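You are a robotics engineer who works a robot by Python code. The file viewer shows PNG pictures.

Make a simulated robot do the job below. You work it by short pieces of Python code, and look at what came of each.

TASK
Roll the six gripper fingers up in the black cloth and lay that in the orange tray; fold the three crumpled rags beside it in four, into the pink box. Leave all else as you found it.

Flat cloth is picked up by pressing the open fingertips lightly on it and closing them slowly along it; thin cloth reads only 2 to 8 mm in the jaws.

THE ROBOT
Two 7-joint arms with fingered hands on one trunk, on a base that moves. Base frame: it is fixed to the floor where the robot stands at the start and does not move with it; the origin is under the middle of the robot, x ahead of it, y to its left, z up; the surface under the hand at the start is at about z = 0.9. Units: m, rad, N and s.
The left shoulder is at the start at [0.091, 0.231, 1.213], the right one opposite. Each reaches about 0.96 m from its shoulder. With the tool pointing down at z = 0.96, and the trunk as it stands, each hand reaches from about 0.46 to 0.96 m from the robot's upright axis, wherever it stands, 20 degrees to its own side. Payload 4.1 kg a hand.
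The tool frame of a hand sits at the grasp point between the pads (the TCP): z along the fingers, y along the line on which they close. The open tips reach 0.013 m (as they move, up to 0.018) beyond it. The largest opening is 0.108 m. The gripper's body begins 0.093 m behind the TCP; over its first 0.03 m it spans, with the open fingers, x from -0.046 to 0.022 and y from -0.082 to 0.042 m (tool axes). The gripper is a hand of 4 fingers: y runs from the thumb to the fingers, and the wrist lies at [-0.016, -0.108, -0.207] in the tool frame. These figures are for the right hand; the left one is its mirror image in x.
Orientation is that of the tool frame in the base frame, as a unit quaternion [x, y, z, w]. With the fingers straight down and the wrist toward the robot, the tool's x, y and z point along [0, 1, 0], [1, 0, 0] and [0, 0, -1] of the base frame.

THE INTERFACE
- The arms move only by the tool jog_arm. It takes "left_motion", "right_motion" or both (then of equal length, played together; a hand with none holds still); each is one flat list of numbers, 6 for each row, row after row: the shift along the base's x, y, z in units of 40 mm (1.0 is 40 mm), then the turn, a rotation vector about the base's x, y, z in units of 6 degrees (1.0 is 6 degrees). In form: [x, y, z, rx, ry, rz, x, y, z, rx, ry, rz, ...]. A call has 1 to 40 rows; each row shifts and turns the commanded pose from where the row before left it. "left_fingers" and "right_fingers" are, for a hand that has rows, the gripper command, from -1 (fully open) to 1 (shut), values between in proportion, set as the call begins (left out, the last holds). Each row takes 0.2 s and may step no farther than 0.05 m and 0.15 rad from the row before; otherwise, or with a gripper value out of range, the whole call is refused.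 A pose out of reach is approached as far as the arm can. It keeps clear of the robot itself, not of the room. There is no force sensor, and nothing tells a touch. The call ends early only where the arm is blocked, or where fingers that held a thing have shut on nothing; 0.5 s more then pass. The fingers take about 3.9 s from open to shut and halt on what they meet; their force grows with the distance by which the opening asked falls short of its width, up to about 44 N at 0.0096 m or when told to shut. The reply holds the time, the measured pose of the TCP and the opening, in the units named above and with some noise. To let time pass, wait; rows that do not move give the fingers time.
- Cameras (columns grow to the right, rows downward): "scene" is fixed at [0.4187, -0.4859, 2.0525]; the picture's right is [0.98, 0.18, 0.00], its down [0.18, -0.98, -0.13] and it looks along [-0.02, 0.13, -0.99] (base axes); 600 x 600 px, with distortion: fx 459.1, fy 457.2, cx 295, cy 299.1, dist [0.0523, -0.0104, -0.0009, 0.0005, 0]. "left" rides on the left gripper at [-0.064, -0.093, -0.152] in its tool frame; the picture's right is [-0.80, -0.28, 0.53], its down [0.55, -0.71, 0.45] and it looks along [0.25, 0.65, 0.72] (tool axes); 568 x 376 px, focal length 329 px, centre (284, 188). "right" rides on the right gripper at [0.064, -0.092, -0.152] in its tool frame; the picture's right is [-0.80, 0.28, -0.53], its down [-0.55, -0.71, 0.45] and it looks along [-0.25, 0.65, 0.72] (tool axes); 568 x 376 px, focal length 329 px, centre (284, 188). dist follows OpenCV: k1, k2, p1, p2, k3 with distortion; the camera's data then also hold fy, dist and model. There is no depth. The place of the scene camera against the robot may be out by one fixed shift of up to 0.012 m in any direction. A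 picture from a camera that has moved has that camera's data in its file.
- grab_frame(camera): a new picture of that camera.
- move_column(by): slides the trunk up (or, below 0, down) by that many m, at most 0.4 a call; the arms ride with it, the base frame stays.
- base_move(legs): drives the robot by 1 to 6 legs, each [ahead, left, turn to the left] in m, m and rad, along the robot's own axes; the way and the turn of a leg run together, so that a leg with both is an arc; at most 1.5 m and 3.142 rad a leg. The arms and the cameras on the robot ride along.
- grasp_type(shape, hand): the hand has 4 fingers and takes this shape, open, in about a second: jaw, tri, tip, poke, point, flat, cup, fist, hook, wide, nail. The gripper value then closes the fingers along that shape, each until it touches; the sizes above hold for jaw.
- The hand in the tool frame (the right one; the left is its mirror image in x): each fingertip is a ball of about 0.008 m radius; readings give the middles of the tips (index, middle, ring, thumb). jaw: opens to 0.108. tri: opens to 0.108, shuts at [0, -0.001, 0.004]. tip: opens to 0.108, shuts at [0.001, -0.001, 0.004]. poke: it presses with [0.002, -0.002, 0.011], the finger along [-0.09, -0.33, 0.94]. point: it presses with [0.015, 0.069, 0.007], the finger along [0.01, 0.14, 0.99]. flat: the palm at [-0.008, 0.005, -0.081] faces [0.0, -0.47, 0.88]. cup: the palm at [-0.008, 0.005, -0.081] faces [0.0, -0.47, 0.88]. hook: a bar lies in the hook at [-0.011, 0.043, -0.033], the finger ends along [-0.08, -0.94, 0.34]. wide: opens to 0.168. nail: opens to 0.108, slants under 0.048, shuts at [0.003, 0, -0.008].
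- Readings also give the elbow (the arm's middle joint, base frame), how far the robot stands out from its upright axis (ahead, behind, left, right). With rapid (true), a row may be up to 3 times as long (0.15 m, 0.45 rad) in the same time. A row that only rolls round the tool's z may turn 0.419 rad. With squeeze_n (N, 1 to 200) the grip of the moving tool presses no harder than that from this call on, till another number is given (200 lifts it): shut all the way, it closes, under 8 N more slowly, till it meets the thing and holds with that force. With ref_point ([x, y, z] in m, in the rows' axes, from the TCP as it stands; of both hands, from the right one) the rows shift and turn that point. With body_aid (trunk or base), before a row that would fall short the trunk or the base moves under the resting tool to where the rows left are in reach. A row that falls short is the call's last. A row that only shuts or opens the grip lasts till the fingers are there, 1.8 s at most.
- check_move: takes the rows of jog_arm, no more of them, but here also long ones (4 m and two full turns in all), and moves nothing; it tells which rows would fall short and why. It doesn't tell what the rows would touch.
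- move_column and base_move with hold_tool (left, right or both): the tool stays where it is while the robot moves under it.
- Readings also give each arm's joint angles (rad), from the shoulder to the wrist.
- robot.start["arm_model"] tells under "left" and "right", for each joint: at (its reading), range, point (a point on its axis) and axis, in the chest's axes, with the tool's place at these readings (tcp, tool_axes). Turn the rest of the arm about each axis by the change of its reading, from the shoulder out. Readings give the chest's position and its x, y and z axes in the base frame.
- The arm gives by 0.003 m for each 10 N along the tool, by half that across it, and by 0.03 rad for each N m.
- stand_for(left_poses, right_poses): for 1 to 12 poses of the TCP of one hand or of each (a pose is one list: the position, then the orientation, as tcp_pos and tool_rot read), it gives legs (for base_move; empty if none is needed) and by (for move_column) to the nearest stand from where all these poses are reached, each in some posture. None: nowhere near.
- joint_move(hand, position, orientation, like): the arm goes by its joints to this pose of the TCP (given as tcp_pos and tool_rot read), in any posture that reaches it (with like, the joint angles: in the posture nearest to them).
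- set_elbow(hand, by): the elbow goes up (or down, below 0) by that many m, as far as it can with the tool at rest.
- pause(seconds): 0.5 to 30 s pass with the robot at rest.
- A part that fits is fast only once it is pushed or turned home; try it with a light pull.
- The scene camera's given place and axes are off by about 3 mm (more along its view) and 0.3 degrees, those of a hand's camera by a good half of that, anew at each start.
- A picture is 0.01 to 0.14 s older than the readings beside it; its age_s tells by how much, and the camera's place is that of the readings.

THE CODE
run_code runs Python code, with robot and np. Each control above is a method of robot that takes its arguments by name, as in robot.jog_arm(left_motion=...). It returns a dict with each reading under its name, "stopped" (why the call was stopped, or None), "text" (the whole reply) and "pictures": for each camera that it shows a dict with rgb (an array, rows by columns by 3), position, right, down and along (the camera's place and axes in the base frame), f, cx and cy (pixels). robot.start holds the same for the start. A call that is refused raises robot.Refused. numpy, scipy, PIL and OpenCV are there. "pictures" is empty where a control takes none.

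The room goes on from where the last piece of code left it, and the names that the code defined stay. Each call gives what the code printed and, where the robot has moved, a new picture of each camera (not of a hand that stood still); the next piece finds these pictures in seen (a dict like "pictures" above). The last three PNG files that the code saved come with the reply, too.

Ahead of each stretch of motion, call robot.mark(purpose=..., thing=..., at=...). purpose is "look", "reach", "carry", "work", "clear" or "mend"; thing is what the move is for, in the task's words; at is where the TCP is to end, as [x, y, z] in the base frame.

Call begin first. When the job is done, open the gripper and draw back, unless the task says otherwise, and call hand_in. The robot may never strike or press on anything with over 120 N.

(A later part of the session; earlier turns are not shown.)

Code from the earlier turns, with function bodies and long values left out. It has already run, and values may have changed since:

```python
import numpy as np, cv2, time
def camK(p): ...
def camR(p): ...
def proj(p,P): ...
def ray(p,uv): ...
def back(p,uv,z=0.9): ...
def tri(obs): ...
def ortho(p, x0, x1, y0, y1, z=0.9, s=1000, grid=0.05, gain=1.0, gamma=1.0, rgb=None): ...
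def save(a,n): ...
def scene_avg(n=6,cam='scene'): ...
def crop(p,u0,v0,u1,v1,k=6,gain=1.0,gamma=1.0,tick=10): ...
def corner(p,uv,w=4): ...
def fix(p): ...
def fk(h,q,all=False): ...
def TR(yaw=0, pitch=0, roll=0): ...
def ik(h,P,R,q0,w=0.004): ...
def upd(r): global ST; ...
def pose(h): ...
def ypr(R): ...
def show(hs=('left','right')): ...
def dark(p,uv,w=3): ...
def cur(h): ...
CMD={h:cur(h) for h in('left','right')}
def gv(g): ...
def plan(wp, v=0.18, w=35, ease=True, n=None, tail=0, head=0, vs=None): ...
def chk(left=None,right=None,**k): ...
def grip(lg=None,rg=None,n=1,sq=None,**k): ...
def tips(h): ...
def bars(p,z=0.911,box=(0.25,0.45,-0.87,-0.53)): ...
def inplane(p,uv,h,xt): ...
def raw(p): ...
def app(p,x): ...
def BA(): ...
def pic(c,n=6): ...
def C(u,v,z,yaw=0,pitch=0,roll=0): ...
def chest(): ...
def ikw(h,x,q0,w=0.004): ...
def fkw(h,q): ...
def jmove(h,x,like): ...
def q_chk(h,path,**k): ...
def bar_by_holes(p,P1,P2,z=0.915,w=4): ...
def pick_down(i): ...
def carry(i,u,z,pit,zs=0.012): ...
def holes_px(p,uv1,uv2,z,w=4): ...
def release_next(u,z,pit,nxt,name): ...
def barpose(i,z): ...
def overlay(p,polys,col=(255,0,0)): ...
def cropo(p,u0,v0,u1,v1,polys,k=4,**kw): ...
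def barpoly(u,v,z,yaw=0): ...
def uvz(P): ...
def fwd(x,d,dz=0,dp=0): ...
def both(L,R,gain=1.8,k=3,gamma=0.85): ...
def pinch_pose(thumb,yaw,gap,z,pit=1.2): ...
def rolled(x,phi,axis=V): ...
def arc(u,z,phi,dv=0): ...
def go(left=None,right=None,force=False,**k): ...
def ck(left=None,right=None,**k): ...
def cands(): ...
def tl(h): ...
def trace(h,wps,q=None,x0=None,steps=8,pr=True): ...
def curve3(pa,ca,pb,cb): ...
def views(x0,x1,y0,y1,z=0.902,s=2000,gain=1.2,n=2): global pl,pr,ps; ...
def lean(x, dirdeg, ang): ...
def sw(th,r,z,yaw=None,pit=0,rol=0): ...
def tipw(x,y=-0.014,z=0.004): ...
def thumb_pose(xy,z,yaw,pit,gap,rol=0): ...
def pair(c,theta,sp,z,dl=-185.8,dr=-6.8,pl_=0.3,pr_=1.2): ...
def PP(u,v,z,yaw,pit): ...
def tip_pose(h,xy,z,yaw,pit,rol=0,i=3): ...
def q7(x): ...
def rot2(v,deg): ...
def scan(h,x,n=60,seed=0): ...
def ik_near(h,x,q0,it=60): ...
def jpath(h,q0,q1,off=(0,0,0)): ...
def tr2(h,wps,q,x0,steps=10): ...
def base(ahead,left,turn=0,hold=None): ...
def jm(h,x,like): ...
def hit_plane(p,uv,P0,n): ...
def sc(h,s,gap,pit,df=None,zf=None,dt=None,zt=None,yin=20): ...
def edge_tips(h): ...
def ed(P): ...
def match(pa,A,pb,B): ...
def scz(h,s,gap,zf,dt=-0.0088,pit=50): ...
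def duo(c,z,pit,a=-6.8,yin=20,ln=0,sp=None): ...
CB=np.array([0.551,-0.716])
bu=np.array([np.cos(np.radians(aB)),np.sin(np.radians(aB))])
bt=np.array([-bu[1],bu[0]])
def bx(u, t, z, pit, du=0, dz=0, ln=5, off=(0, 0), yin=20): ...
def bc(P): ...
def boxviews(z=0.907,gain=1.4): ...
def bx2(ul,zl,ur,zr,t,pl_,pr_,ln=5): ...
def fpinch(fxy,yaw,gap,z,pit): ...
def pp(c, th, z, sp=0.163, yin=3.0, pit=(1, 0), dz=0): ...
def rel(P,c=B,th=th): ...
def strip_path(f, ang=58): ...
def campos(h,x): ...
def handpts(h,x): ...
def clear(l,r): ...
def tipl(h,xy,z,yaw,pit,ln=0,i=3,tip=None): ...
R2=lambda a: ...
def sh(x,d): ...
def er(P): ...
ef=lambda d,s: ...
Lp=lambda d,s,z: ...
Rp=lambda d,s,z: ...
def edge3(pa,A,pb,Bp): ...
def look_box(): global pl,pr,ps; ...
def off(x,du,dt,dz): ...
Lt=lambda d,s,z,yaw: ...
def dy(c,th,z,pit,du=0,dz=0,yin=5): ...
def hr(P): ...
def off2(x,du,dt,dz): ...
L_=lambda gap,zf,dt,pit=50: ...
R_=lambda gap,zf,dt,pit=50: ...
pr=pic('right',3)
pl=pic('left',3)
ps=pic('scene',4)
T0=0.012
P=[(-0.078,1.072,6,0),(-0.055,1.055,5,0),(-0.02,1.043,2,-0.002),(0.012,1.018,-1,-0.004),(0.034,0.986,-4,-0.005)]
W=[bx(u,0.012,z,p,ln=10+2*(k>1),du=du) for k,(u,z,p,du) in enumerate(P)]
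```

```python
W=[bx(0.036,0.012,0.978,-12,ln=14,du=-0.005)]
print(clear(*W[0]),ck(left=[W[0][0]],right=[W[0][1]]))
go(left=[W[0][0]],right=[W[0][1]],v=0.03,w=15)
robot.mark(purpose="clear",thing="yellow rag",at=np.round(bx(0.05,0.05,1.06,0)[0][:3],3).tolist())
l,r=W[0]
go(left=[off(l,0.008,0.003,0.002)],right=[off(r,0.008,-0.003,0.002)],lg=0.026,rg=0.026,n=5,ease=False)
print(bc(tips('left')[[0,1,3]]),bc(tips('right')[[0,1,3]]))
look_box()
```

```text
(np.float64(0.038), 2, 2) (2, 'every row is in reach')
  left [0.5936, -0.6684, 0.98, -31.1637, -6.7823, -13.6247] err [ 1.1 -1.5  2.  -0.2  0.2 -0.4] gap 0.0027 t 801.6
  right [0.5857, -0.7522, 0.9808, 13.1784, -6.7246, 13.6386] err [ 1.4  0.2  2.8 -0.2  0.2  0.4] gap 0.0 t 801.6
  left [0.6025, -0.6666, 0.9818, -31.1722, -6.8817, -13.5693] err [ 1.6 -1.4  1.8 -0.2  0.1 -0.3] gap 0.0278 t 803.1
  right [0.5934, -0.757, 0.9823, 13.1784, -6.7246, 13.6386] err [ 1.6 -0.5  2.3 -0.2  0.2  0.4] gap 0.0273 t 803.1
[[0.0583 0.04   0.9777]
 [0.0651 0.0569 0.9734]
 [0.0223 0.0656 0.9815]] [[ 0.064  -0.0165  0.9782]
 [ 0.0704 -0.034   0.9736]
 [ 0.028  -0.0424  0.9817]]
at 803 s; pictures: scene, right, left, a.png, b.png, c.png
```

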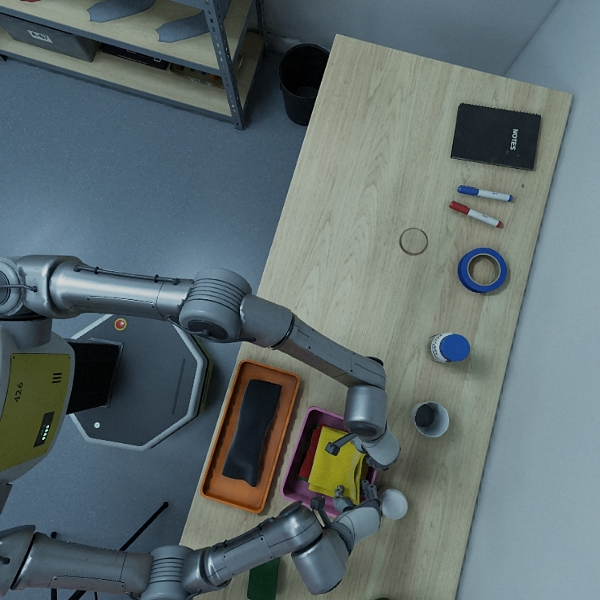

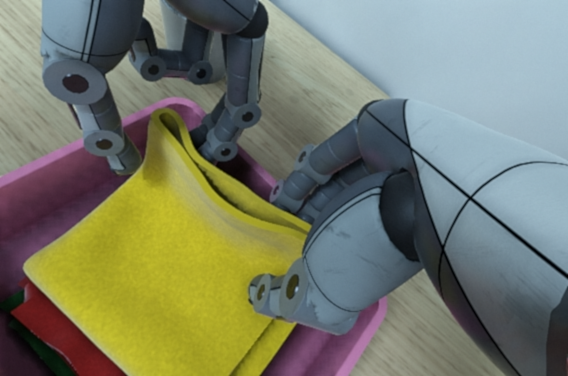

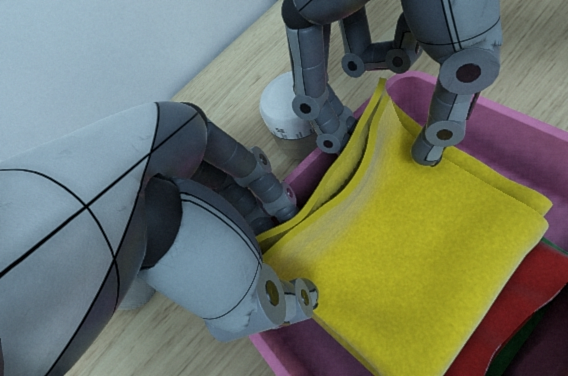

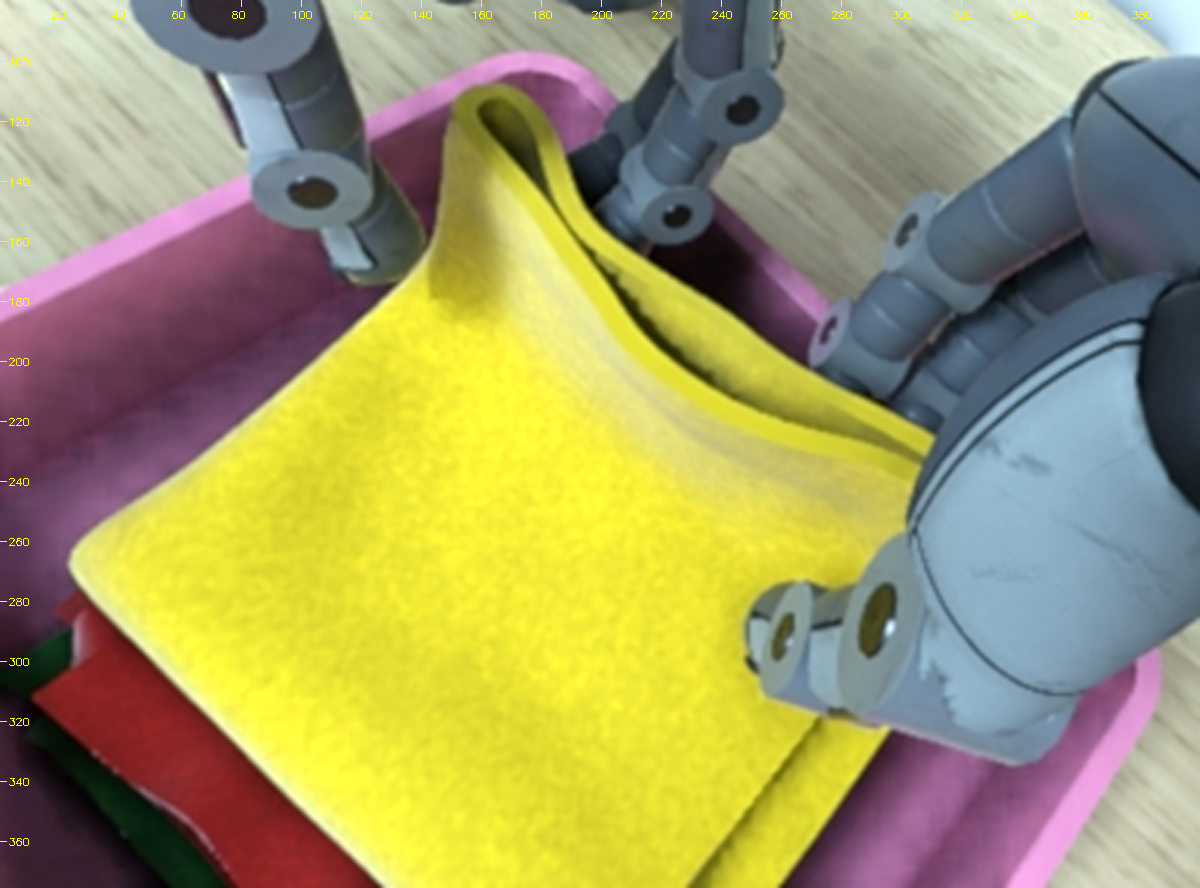

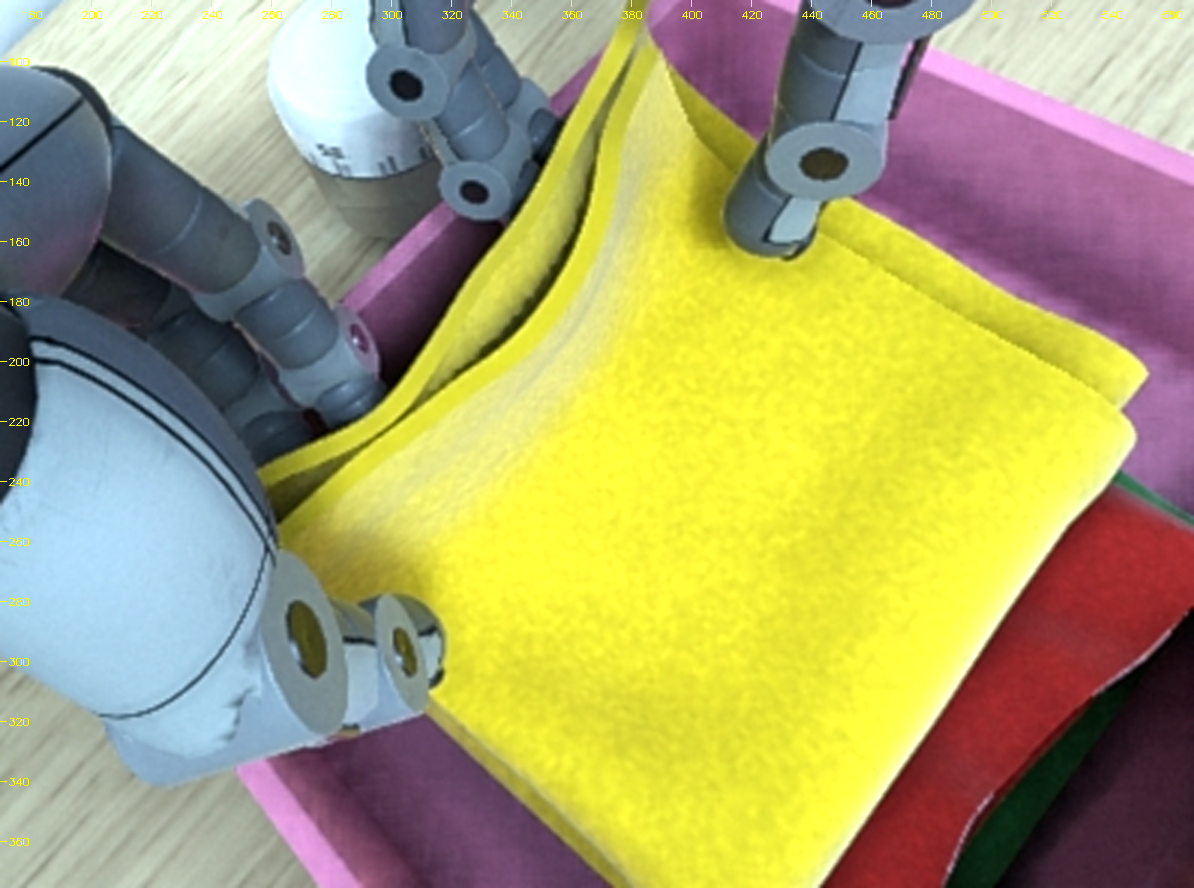

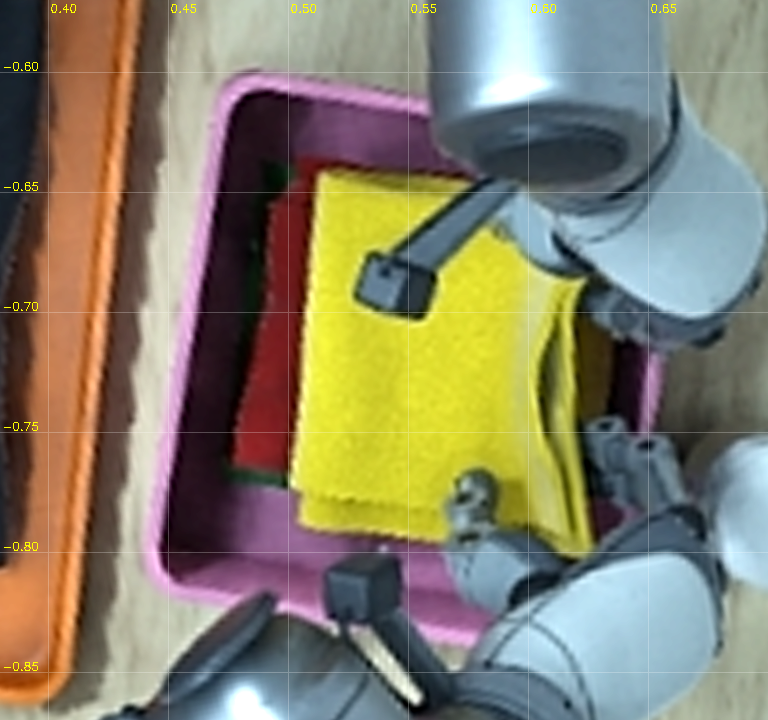

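```python
r=tri([(pl,(290,100)),(ps,(395,503))]);print('timer top',bc(r[0]),r[1])
l=CMD['left'].copy();r=CMD['right'].copy()
def offp(x,du,dt,dz,dp): x=off(x,du,dt,dz); x[4]+=dp; return x
Lq=[offp(l,0.014,0.008,0.008,3),offp(l,0.024,0.02,0.026,7),offp(l,0.01,0.05,0.09,14)]
Rq=[offp(r,0.012,-0.008,0.008,3),offp(r,0.021,-0.02,0.028,7),offp(r,0.0,-0.05,0.09,14)]
go(left=Lq,right=Rq,vs=[0.03,0.05,0.1])
look_box()
```

```text
timer top [[ 0.1595 -0.0374  0.9508]] [1.187920762812062, 0.47319903737732394]
  left [0.6185, -0.6176, 1.0724, -31.2356, 6.9336, -13.533] err [ 0.1 -0.3  2.4 -0.2 -0.1 -0.3] gap 0.0278 t 806.4
  right [0.5861, -0.8059, 1.0723, 13.1495, 7.1807, 13.7558] err [ 2.   0.1  2.3 -0.2  0.1  0.5] gap 0.0273 t 806.4
at 806 s; pictures: scene, right, left, a.png, b.png, c.png
```

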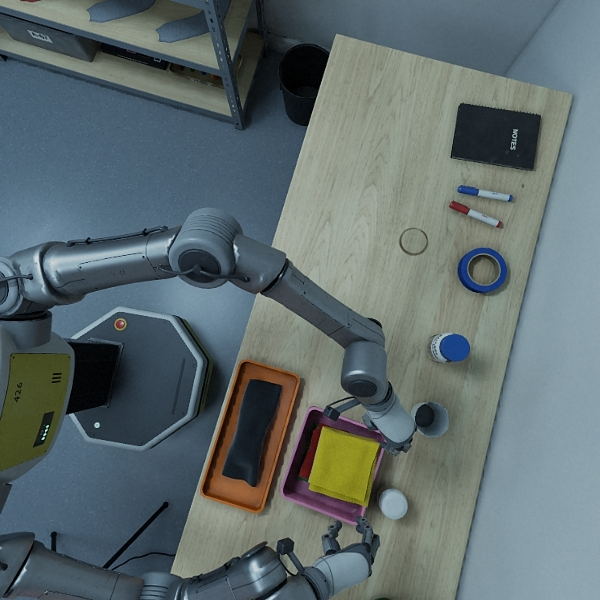

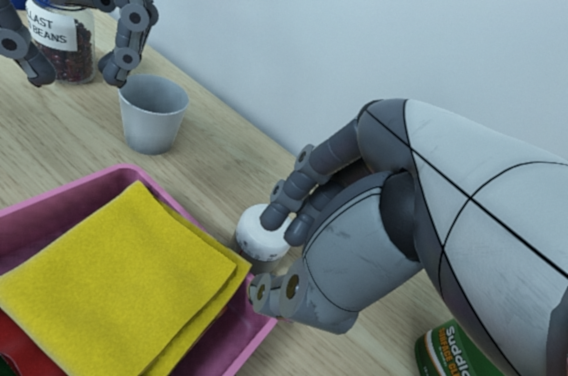

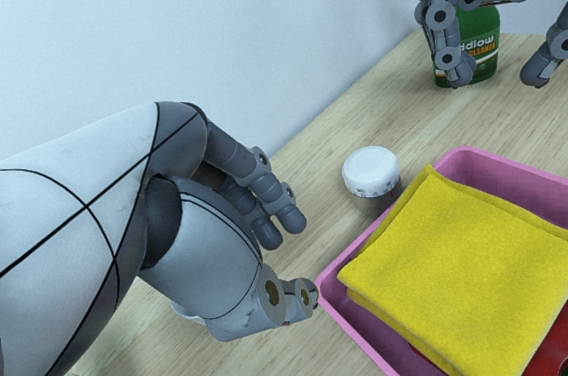

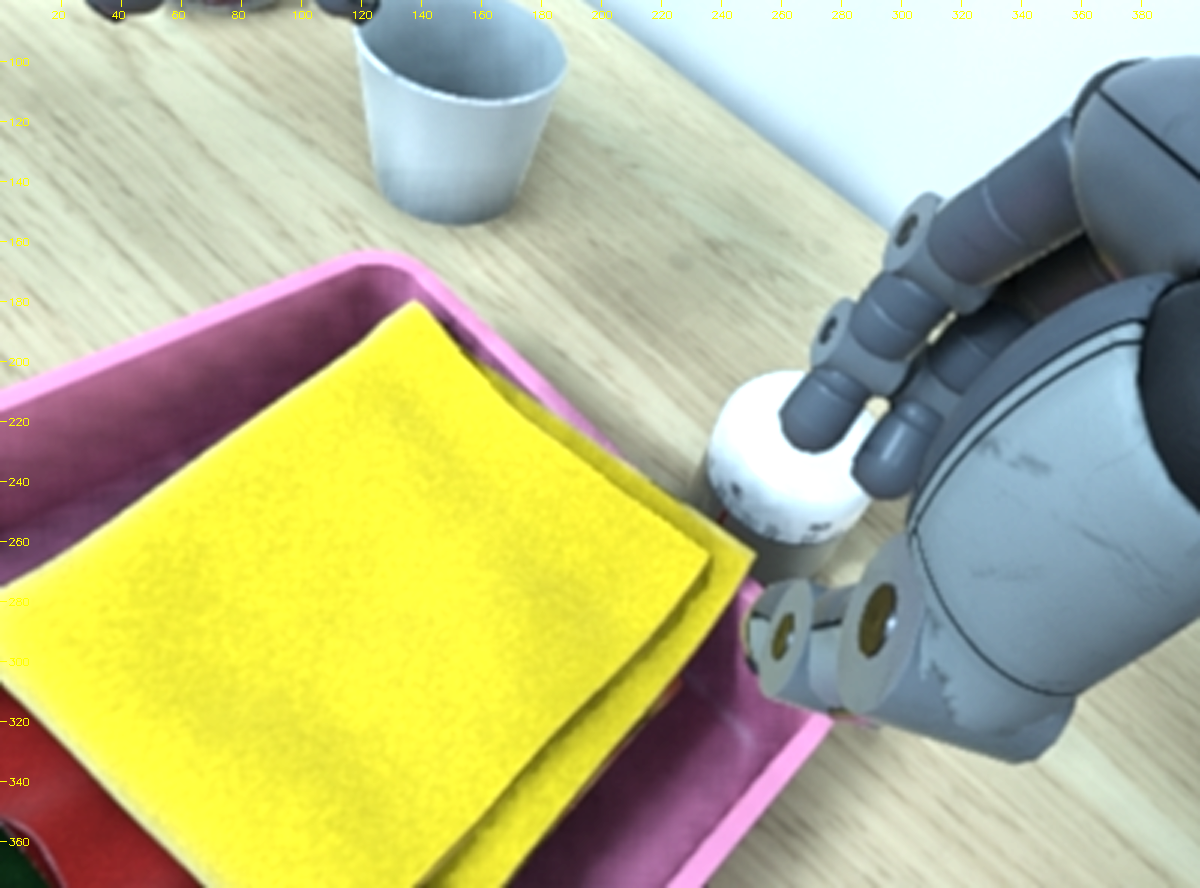

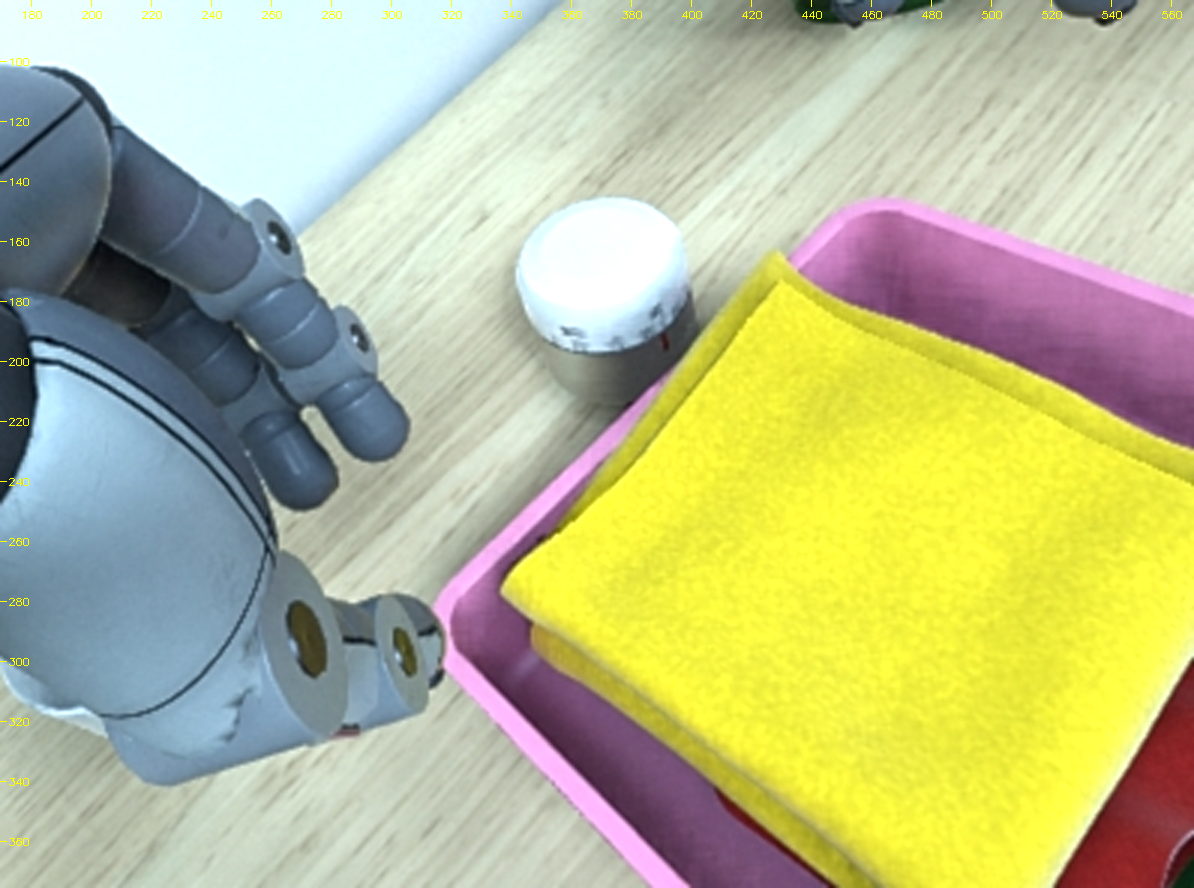

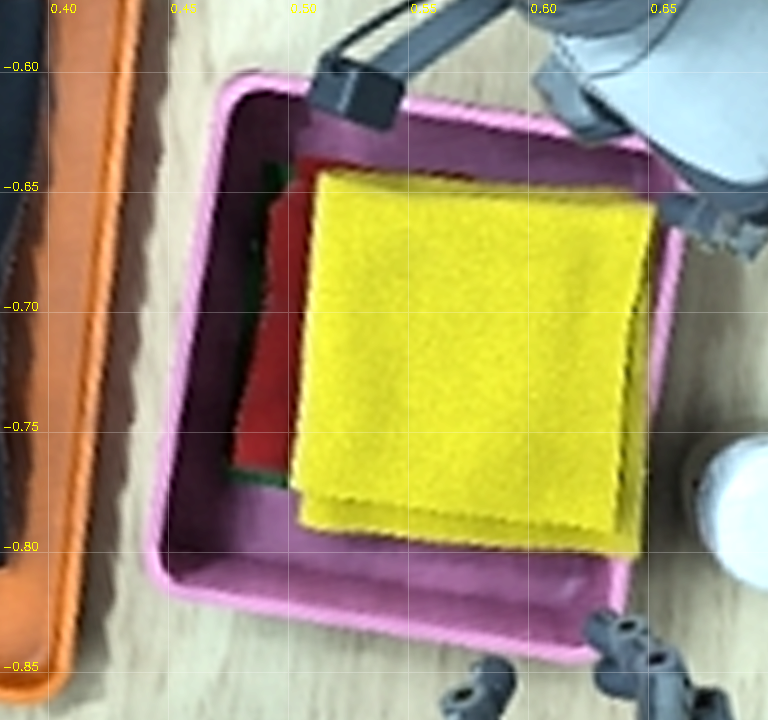

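```python
import inspect
show()
look_box()
```

```text
left [0.6185, -0.6176, 1.0724] [-31.2   6.9 -13.5] gap 0.0278 q [1.873, 0.728, -2.217, 1.094, -0.091, 0.48, 2.532] elb [0.24, -0.346, 1.34]
right [0.5861, -0.8059, 1.0723] [13.1  7.2 13.8] gap 0.0273 q [1.009, 0.503, -0.37, 1.627, 0.761, -1.485, 0.607] elb [0.23, -1.032, 1.049]
t 806.4 stopped None base [-0.1959, -0.684, 0.012] chest [-0.1894, -0.6845, 1.1878]
at 806 s; pictures: a.png, b.png, c.png
```

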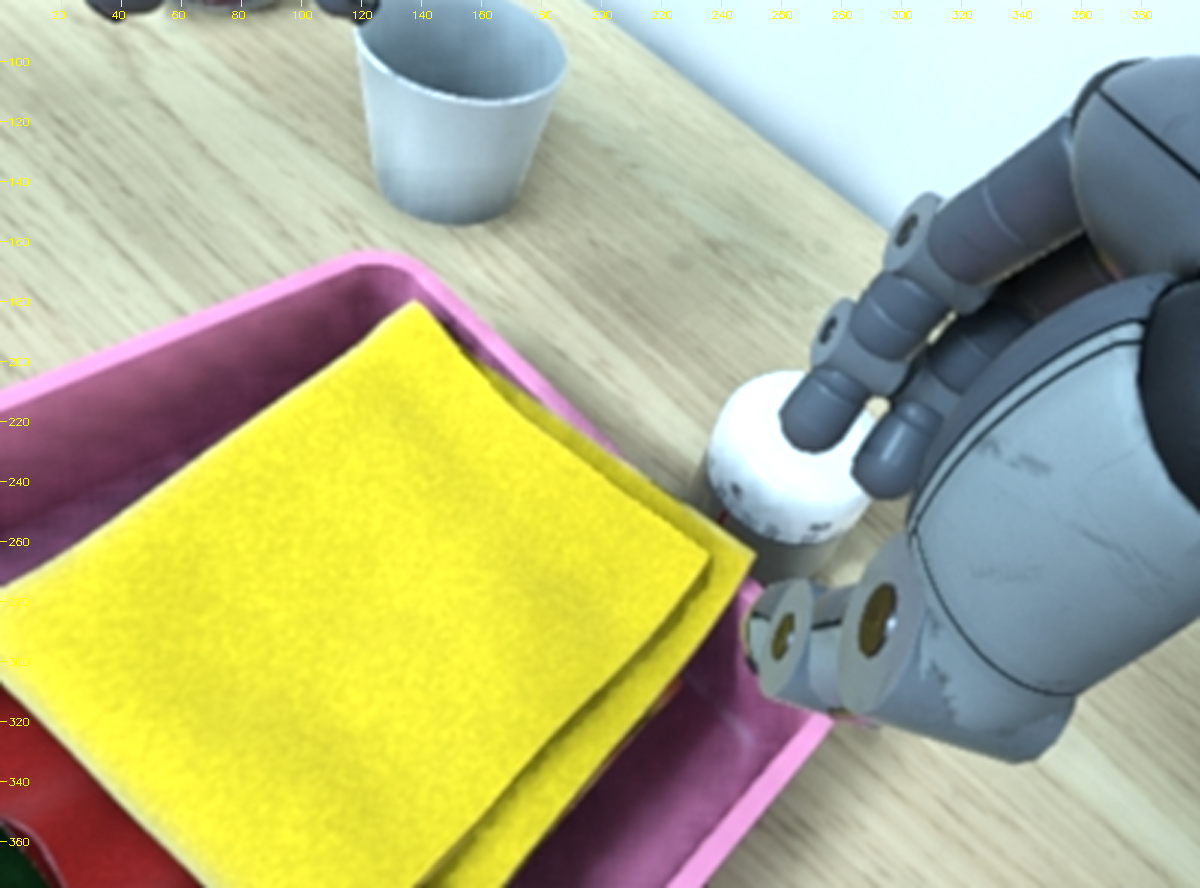

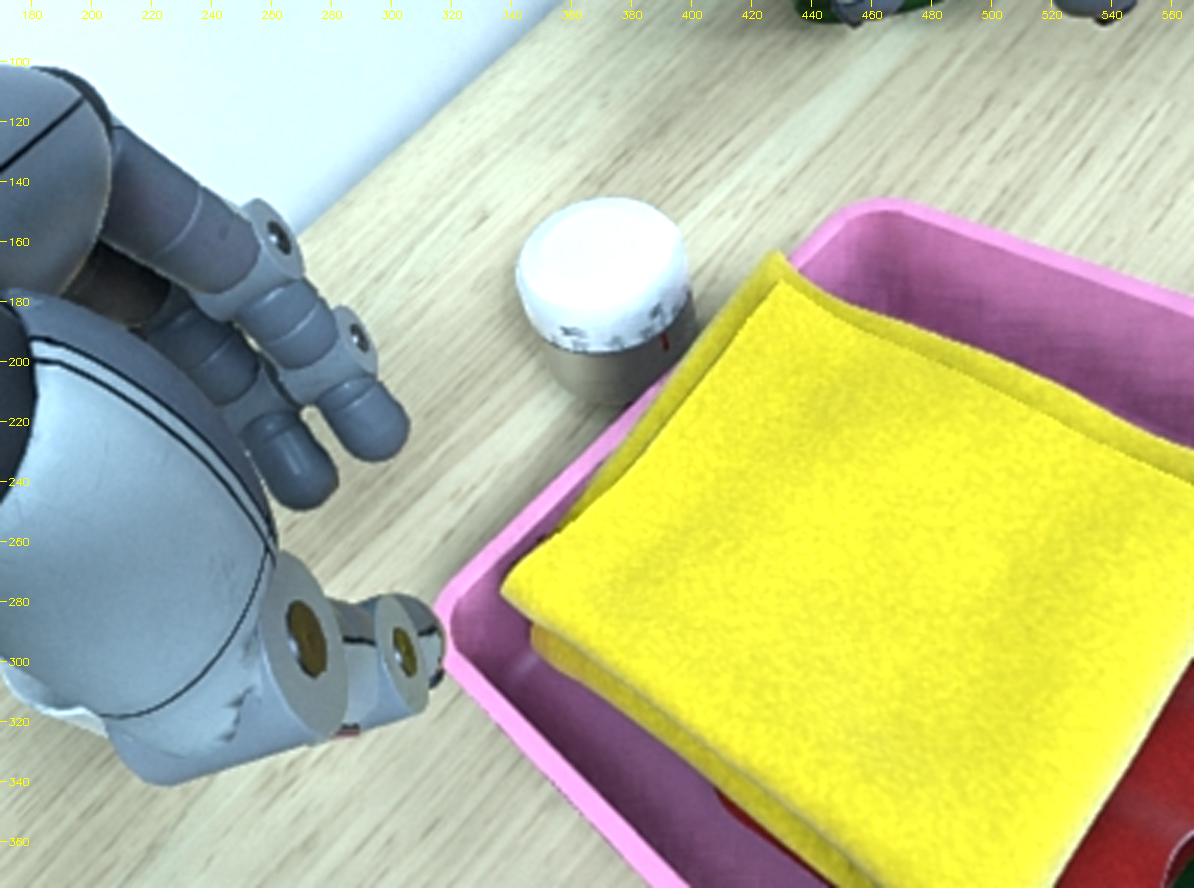

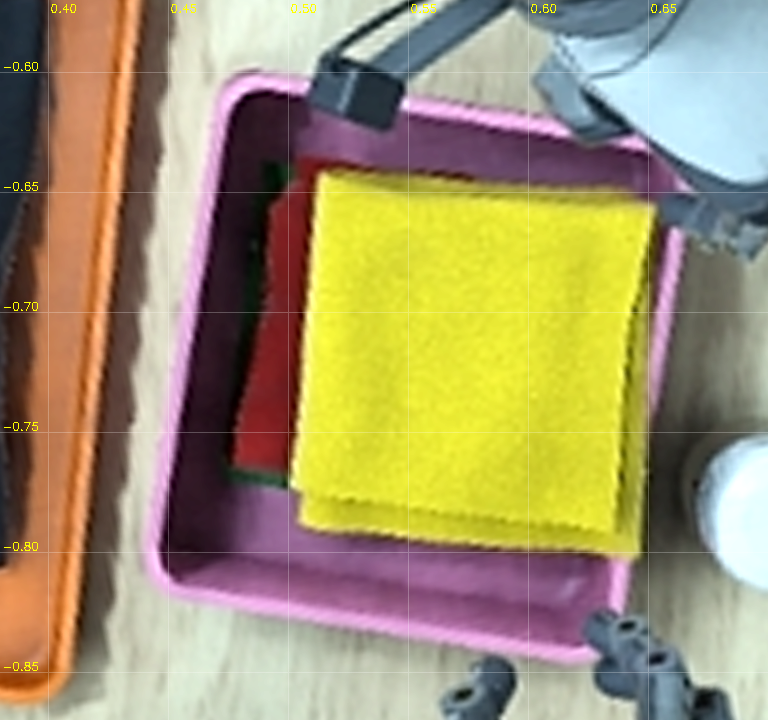

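```python
pr=pic('right'); pl=pic('left'); ps=pic('scene')
for nm,a,b in [('FRouter',(250,264),(429,164)),('FRtop',(235,264),(429,174)),('FL',(138,180),(337,277))]:
    r=tri([(pr,a),(pl,b)])
    print(nm,r)
    P=r[0] if isinstance(r,tuple) else r
    print('  box',np.round(bc(np.array(P)[:3]),4))
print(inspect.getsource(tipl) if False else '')
print(CMD)
print(tips('left'),tips('right'))
save(pr['rgb'],'a.png'); save(pl['rgb'],'b.png')
```

```text
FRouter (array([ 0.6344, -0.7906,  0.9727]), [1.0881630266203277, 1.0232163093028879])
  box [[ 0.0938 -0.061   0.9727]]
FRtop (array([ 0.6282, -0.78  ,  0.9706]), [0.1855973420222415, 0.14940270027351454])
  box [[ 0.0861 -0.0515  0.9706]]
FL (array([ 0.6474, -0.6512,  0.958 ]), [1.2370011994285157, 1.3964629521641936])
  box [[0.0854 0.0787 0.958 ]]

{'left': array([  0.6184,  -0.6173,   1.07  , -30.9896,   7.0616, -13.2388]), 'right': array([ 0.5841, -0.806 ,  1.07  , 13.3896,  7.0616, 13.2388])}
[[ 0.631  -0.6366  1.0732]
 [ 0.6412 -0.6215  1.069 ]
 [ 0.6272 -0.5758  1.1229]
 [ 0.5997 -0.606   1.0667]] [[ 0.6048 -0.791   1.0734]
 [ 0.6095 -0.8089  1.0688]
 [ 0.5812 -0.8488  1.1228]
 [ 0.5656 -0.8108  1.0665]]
at 806 s; pictures: a.png, b.png
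```

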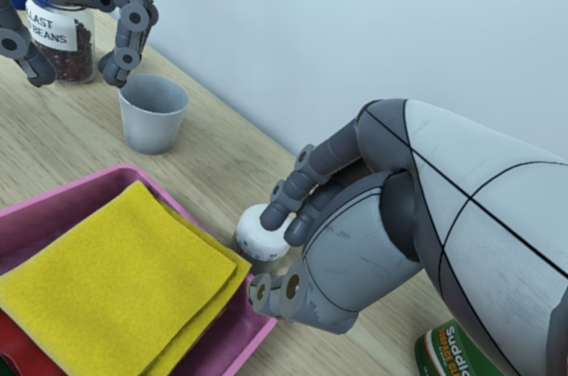

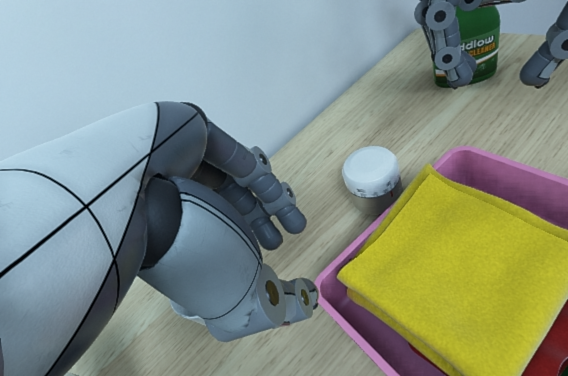

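```python
import cv2
pr=pic('right',12); pl=pic('left',12)
def proj_(p,P):
    d=P-np.array(p['position'])
    x=d@np.array(p['right']); y=d@np.array(p['down']); z=d@np.array(p['along'])
    return p['cx']+p['f']*x/z, p['cy']+p['f']*y/z
def samp(p,U,T,z):
    P=np.zeros(U.shape+(3,)); P[...,0]=CB[0]+U*bu[0]+T*bt[0]; P[...,1]=CB[1]+U*bu[1]+T*bt[1]; P[...,2]=z
    a,b=proj_(p,P)
    g=np.asarray(p['rgb'],np.float32)[...,:2].mean(2)
    return cv2.remap(g,a.astype(np.float32),b.astype(np.float32),cv2.INTER_CUBIC,borderValue=0)
for u0,t0 in [(0.0,0.035),(0.0,-0.02),(0.025,0.04),(0.025,0.0),(0.025,-0.03),(0.05,0.04),(0.05,-0.03),(-0.02,0.01)]:
    U,T=np.meshgrid(u0+np.arange(-.016,.016,.0005),t0+np.arange(-.016,.016,.0005))
    best=[]
    for z in np.arange(0.935,0.985,0.0005):
        A=samp(pr,U,T,z); B=samp(pl,U,T,z)
        A=cv2.GaussianBlur(A,(0,0),1.2)-cv2.GaussianBlur(A,(0,0),5); B=cv2.GaussianBlur(B,(0,0),1.2)-cv2.GaussianBlur(B,(0,0),5)
        m=cv2.matchTemplate(A,B[6:-6,6:-6],cv2.TM_CCOEFF_NORMED)
        mm=m[6,:] if False else m
        i,j=np.unravel_index(np.argmax(mm),mm.shape)
        best.append((mm.max(),z,i-6,j-6))
    best.sort(reverse=True)
    print(u0,t0,[(round(float(b[0]),2),round(b[1],4),int(b[2]),int(b[3])) for b in best[:6]])
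print(bx(0.02,0.005,0.965,15))
```

```text
0.0 0.035 [(0.55, np.float64(0.9435), -1, 0), (0.55, np.float64(0.943), 0, 0), (0.55, np.float64(0.9415), 2, 0), (0.55, np.float64(0.944), -2, 0), (0.55, np.float64(0.9425), 1, 0), (0.55, np.float64(0.942), 1, 0)]
0.0 -0.02 [(0.69, np.float64(0.9405), 6, 0), (0.69, np.float64(0.941), 5, 0), (0.69, np.float64(0.9415), 5, 0), (0.69, np.float64(0.942), 4, 0), (0.68, np.float64(0.9425), 3, 0), (0.67, np.float64(0.943), 2, 0)]
0.025 0.04 [(0.59, np.float64(0.9525), -6, 0), (0.59, np.float64(0.952), -5, 0), (0.58, np.float64(0.9515), -5, 0), (0.58, np.float64(0.951), -4, 0), (0.57, np.float64(0.9505), -3, 0), (0.57, np.float64(0.95), -2, 0)]
0.025 0.0 [(0.49, np.float64(0.951), -6, 0), (0.49, np.float64(0.9505), -5, 0), (0.49, np.float64(0.95), -4, 0), (0.48, np.float64(0.9485), -2, 0), (0.48, np.float64(0.948), -1, 0), (0.48, np.float64(0.9515), -6, 0)]
0.025 -0.03 [(0.47, np.float64(0.948), 5, -1), (0.47, np.float64(0.9485), 4, -1), (0.47, np.float64(0.9475), 6, -1), (0.47, np.float64(0.949), 3, -1), (0.47, np.float64(0.95), 2, -1), (0.46, np.float64(0.9495), 3, -1)]
0.05 0.04 [(0.83, np.float64(0.956), -6, 0), (0.83, np.float64(0.9555), -5, 0), (0.82, np.float64(0.9545), -4, 0), (0.82, np.float64(0.955), -5, 0), (0.82, np.float64(0.954), -3, 0), (0.81, np.float64(0.9535), -2, 0)]
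0.05 -0.03 [(0.77, np.float64(0.951), 6, 0), (0.77, np.float64(0.9555), -1, -1), (0.77, np.float64(0.955), 0, -1), (0.76, np.float64(0.953), 3, 0), (0.76, np.float64(0.9535), 2, 0), (0.76, np.float64(0.9525), 4, 0)]
-0.02 0.01 [(0.79, np.float64(0.941), 2, 0), (0.79, np.float64(0.9415), 1, 0), (0.79, np.float64(0.9405), 3, 0), (0.79, np.float64(0.9435), -2, 0), (0.79, np.float64(0.942), 0, 0), (0.79, np.float64(0.943), -1, 0)]
(array([  0.5781,  -0.6717,   0.965 , -27.4615,  16.6562,  -4.904 ]), array([ 0.565 , -0.7565,  0.965 ,  9.8615, 16.6562,  4.904 ]))
at 806 s; pictures: none, as the robot has not moved
```

```python
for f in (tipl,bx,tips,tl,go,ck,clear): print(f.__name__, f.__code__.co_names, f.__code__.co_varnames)
print(tl('left'),tl('right'))
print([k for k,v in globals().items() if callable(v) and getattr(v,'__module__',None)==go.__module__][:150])
```

```text
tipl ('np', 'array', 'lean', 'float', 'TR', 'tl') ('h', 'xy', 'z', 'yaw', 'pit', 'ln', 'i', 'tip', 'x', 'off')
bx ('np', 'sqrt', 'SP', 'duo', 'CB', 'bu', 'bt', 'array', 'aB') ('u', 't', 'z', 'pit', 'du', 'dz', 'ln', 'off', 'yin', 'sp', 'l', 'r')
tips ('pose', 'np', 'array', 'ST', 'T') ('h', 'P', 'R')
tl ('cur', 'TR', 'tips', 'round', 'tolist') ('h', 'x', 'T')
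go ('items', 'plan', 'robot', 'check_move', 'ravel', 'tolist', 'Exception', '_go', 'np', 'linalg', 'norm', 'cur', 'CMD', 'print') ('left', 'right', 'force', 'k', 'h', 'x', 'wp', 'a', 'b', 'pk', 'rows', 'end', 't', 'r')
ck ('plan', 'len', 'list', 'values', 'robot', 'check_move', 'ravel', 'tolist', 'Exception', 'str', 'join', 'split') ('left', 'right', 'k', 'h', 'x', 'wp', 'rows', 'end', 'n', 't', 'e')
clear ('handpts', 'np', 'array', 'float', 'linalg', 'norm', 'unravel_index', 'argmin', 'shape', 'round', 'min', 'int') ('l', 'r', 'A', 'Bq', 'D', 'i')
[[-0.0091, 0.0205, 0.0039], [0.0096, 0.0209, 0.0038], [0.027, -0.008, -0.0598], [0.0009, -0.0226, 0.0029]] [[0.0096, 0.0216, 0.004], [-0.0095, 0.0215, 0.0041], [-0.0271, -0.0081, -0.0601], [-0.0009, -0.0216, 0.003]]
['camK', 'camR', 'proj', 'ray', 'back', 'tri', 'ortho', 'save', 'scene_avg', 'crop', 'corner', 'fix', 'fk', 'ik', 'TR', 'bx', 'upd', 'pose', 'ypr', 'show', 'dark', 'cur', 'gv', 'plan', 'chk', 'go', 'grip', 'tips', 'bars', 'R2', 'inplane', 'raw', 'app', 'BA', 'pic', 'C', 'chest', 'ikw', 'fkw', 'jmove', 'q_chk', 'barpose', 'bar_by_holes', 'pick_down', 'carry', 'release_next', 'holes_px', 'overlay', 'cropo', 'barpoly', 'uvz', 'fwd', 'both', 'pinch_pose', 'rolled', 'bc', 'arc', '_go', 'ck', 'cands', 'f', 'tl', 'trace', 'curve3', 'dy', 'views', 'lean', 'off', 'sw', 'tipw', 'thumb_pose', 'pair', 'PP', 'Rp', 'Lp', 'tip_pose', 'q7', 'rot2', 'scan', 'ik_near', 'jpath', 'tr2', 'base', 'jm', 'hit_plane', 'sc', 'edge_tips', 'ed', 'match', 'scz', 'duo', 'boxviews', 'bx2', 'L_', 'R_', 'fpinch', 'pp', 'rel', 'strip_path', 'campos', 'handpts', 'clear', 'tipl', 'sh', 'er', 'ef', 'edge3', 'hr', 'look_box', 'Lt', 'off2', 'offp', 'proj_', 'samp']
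at 806 s; pictures: none, as the robot has not moved
```

```python
def tw(h,x):
    return np.array(x[:3])+np.array(tl(h))@TR(*x[3:]).T
try:
    print(tw('left',cur('left')))
except Exception as e:
    print('err',e)
    def tw(h,x):
        return np.array(x[:3])+np.array(tl(h))@np.array(TR(x)).T
    print(tw('left',cur('left')))
for pit in (8,12,15):
    l,r=bx(0.028,0.008,0.957,pit)
    print(pit,l,r,clear(l,r))
    print(np.round(bc(tw('left',l)),4)); print(np.round(bc(tw('right',r)),4))
    for h,x in (('left',l),('right',r)):
        pass
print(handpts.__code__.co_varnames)
```

```text
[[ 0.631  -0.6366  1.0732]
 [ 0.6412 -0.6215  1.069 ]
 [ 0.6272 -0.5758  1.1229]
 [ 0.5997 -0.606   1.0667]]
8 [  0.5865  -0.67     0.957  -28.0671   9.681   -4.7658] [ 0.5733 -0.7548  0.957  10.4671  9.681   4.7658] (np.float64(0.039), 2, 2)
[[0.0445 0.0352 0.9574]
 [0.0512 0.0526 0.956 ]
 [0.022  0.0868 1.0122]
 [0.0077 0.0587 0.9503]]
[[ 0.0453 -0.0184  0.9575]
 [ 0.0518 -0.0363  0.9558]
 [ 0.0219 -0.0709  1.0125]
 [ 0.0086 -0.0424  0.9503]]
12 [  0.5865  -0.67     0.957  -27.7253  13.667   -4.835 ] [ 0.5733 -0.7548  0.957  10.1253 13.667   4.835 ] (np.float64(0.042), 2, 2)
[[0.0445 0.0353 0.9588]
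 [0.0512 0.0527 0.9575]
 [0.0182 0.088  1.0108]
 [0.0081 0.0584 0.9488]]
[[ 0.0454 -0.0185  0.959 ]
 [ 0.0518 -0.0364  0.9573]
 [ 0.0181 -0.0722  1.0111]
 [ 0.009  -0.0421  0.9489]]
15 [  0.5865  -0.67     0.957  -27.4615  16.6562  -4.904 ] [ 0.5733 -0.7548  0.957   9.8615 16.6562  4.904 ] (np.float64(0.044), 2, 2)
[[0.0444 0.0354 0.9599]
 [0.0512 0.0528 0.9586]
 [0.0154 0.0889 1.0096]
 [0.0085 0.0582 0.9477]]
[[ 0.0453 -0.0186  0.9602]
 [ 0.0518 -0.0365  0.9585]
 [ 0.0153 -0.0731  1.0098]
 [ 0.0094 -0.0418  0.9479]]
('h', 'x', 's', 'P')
at 806 s; pictures: none, as the robot has not moved
```

```python
l0,r0=bx(0.028,0.005,0.985,12)
l1,r1=bx(0.028,0.005,0.956,12)
print(clear(l0,r0))
robot.mark(purpose='reach',thing='yellow rag',at=[float(v) for v in r1[:3]])
go(left=[l0,l1],right=[r0,r1],v=0.08)
show()
print(np.round(bc(tips('left')),4)); print(np.round(bc(tips('right')),4))
look_box()
```

```text
(np.float64(0.042), 2, 2)
  left [0.5859, -0.6739, 0.9586, -27.7558, 13.7675, -5.2452] err [-0.1 -1.   2.6 -0.   0.1 -0.4] gap 0.0278 t 808.8
  right [0.5739, -0.758, 0.9587, 10.1425, 13.9473, 5.3977] err [ 1.  -0.3  2.7  0.   0.3  0.6] gap 0.0273 t 808.8
left [0.5859, -0.6739, 0.9586] [-27.8  13.8  -5.2] gap 0.0278 q [1.843, 0.627, -2.304, 1.391, -0.182, -0.108, 2.625] elb [0.255, -0.377, 1.318]
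right [0.5739, -0.758, 0.9587] [10.1 13.9  5.4] gap 0.0273 q [0.831, 0.407, -0.59, 1.689, 0.349, -1.316, 0.745] elb [0.193, -1.011, 0.972]
t 808.8 stopped None base [-0.1959, -0.684, 0.012] chest [-0.1898, -0.6845, 1.1866]
[[0.0445 0.0313 0.9605]
 [0.0513 0.0487 0.959 ]
 [0.0184 0.0845 1.0121]
 [0.0082 0.0544 0.9503]]
[[ 0.0464 -0.0216  0.9609]
 [ 0.0529 -0.0394  0.9591]
 [ 0.0192 -0.0759  1.0123]
 [ 0.0101 -0.0451  0.9505]]
at 809 s; pictures: scene, right, left, a.png, b.png, c.png
```

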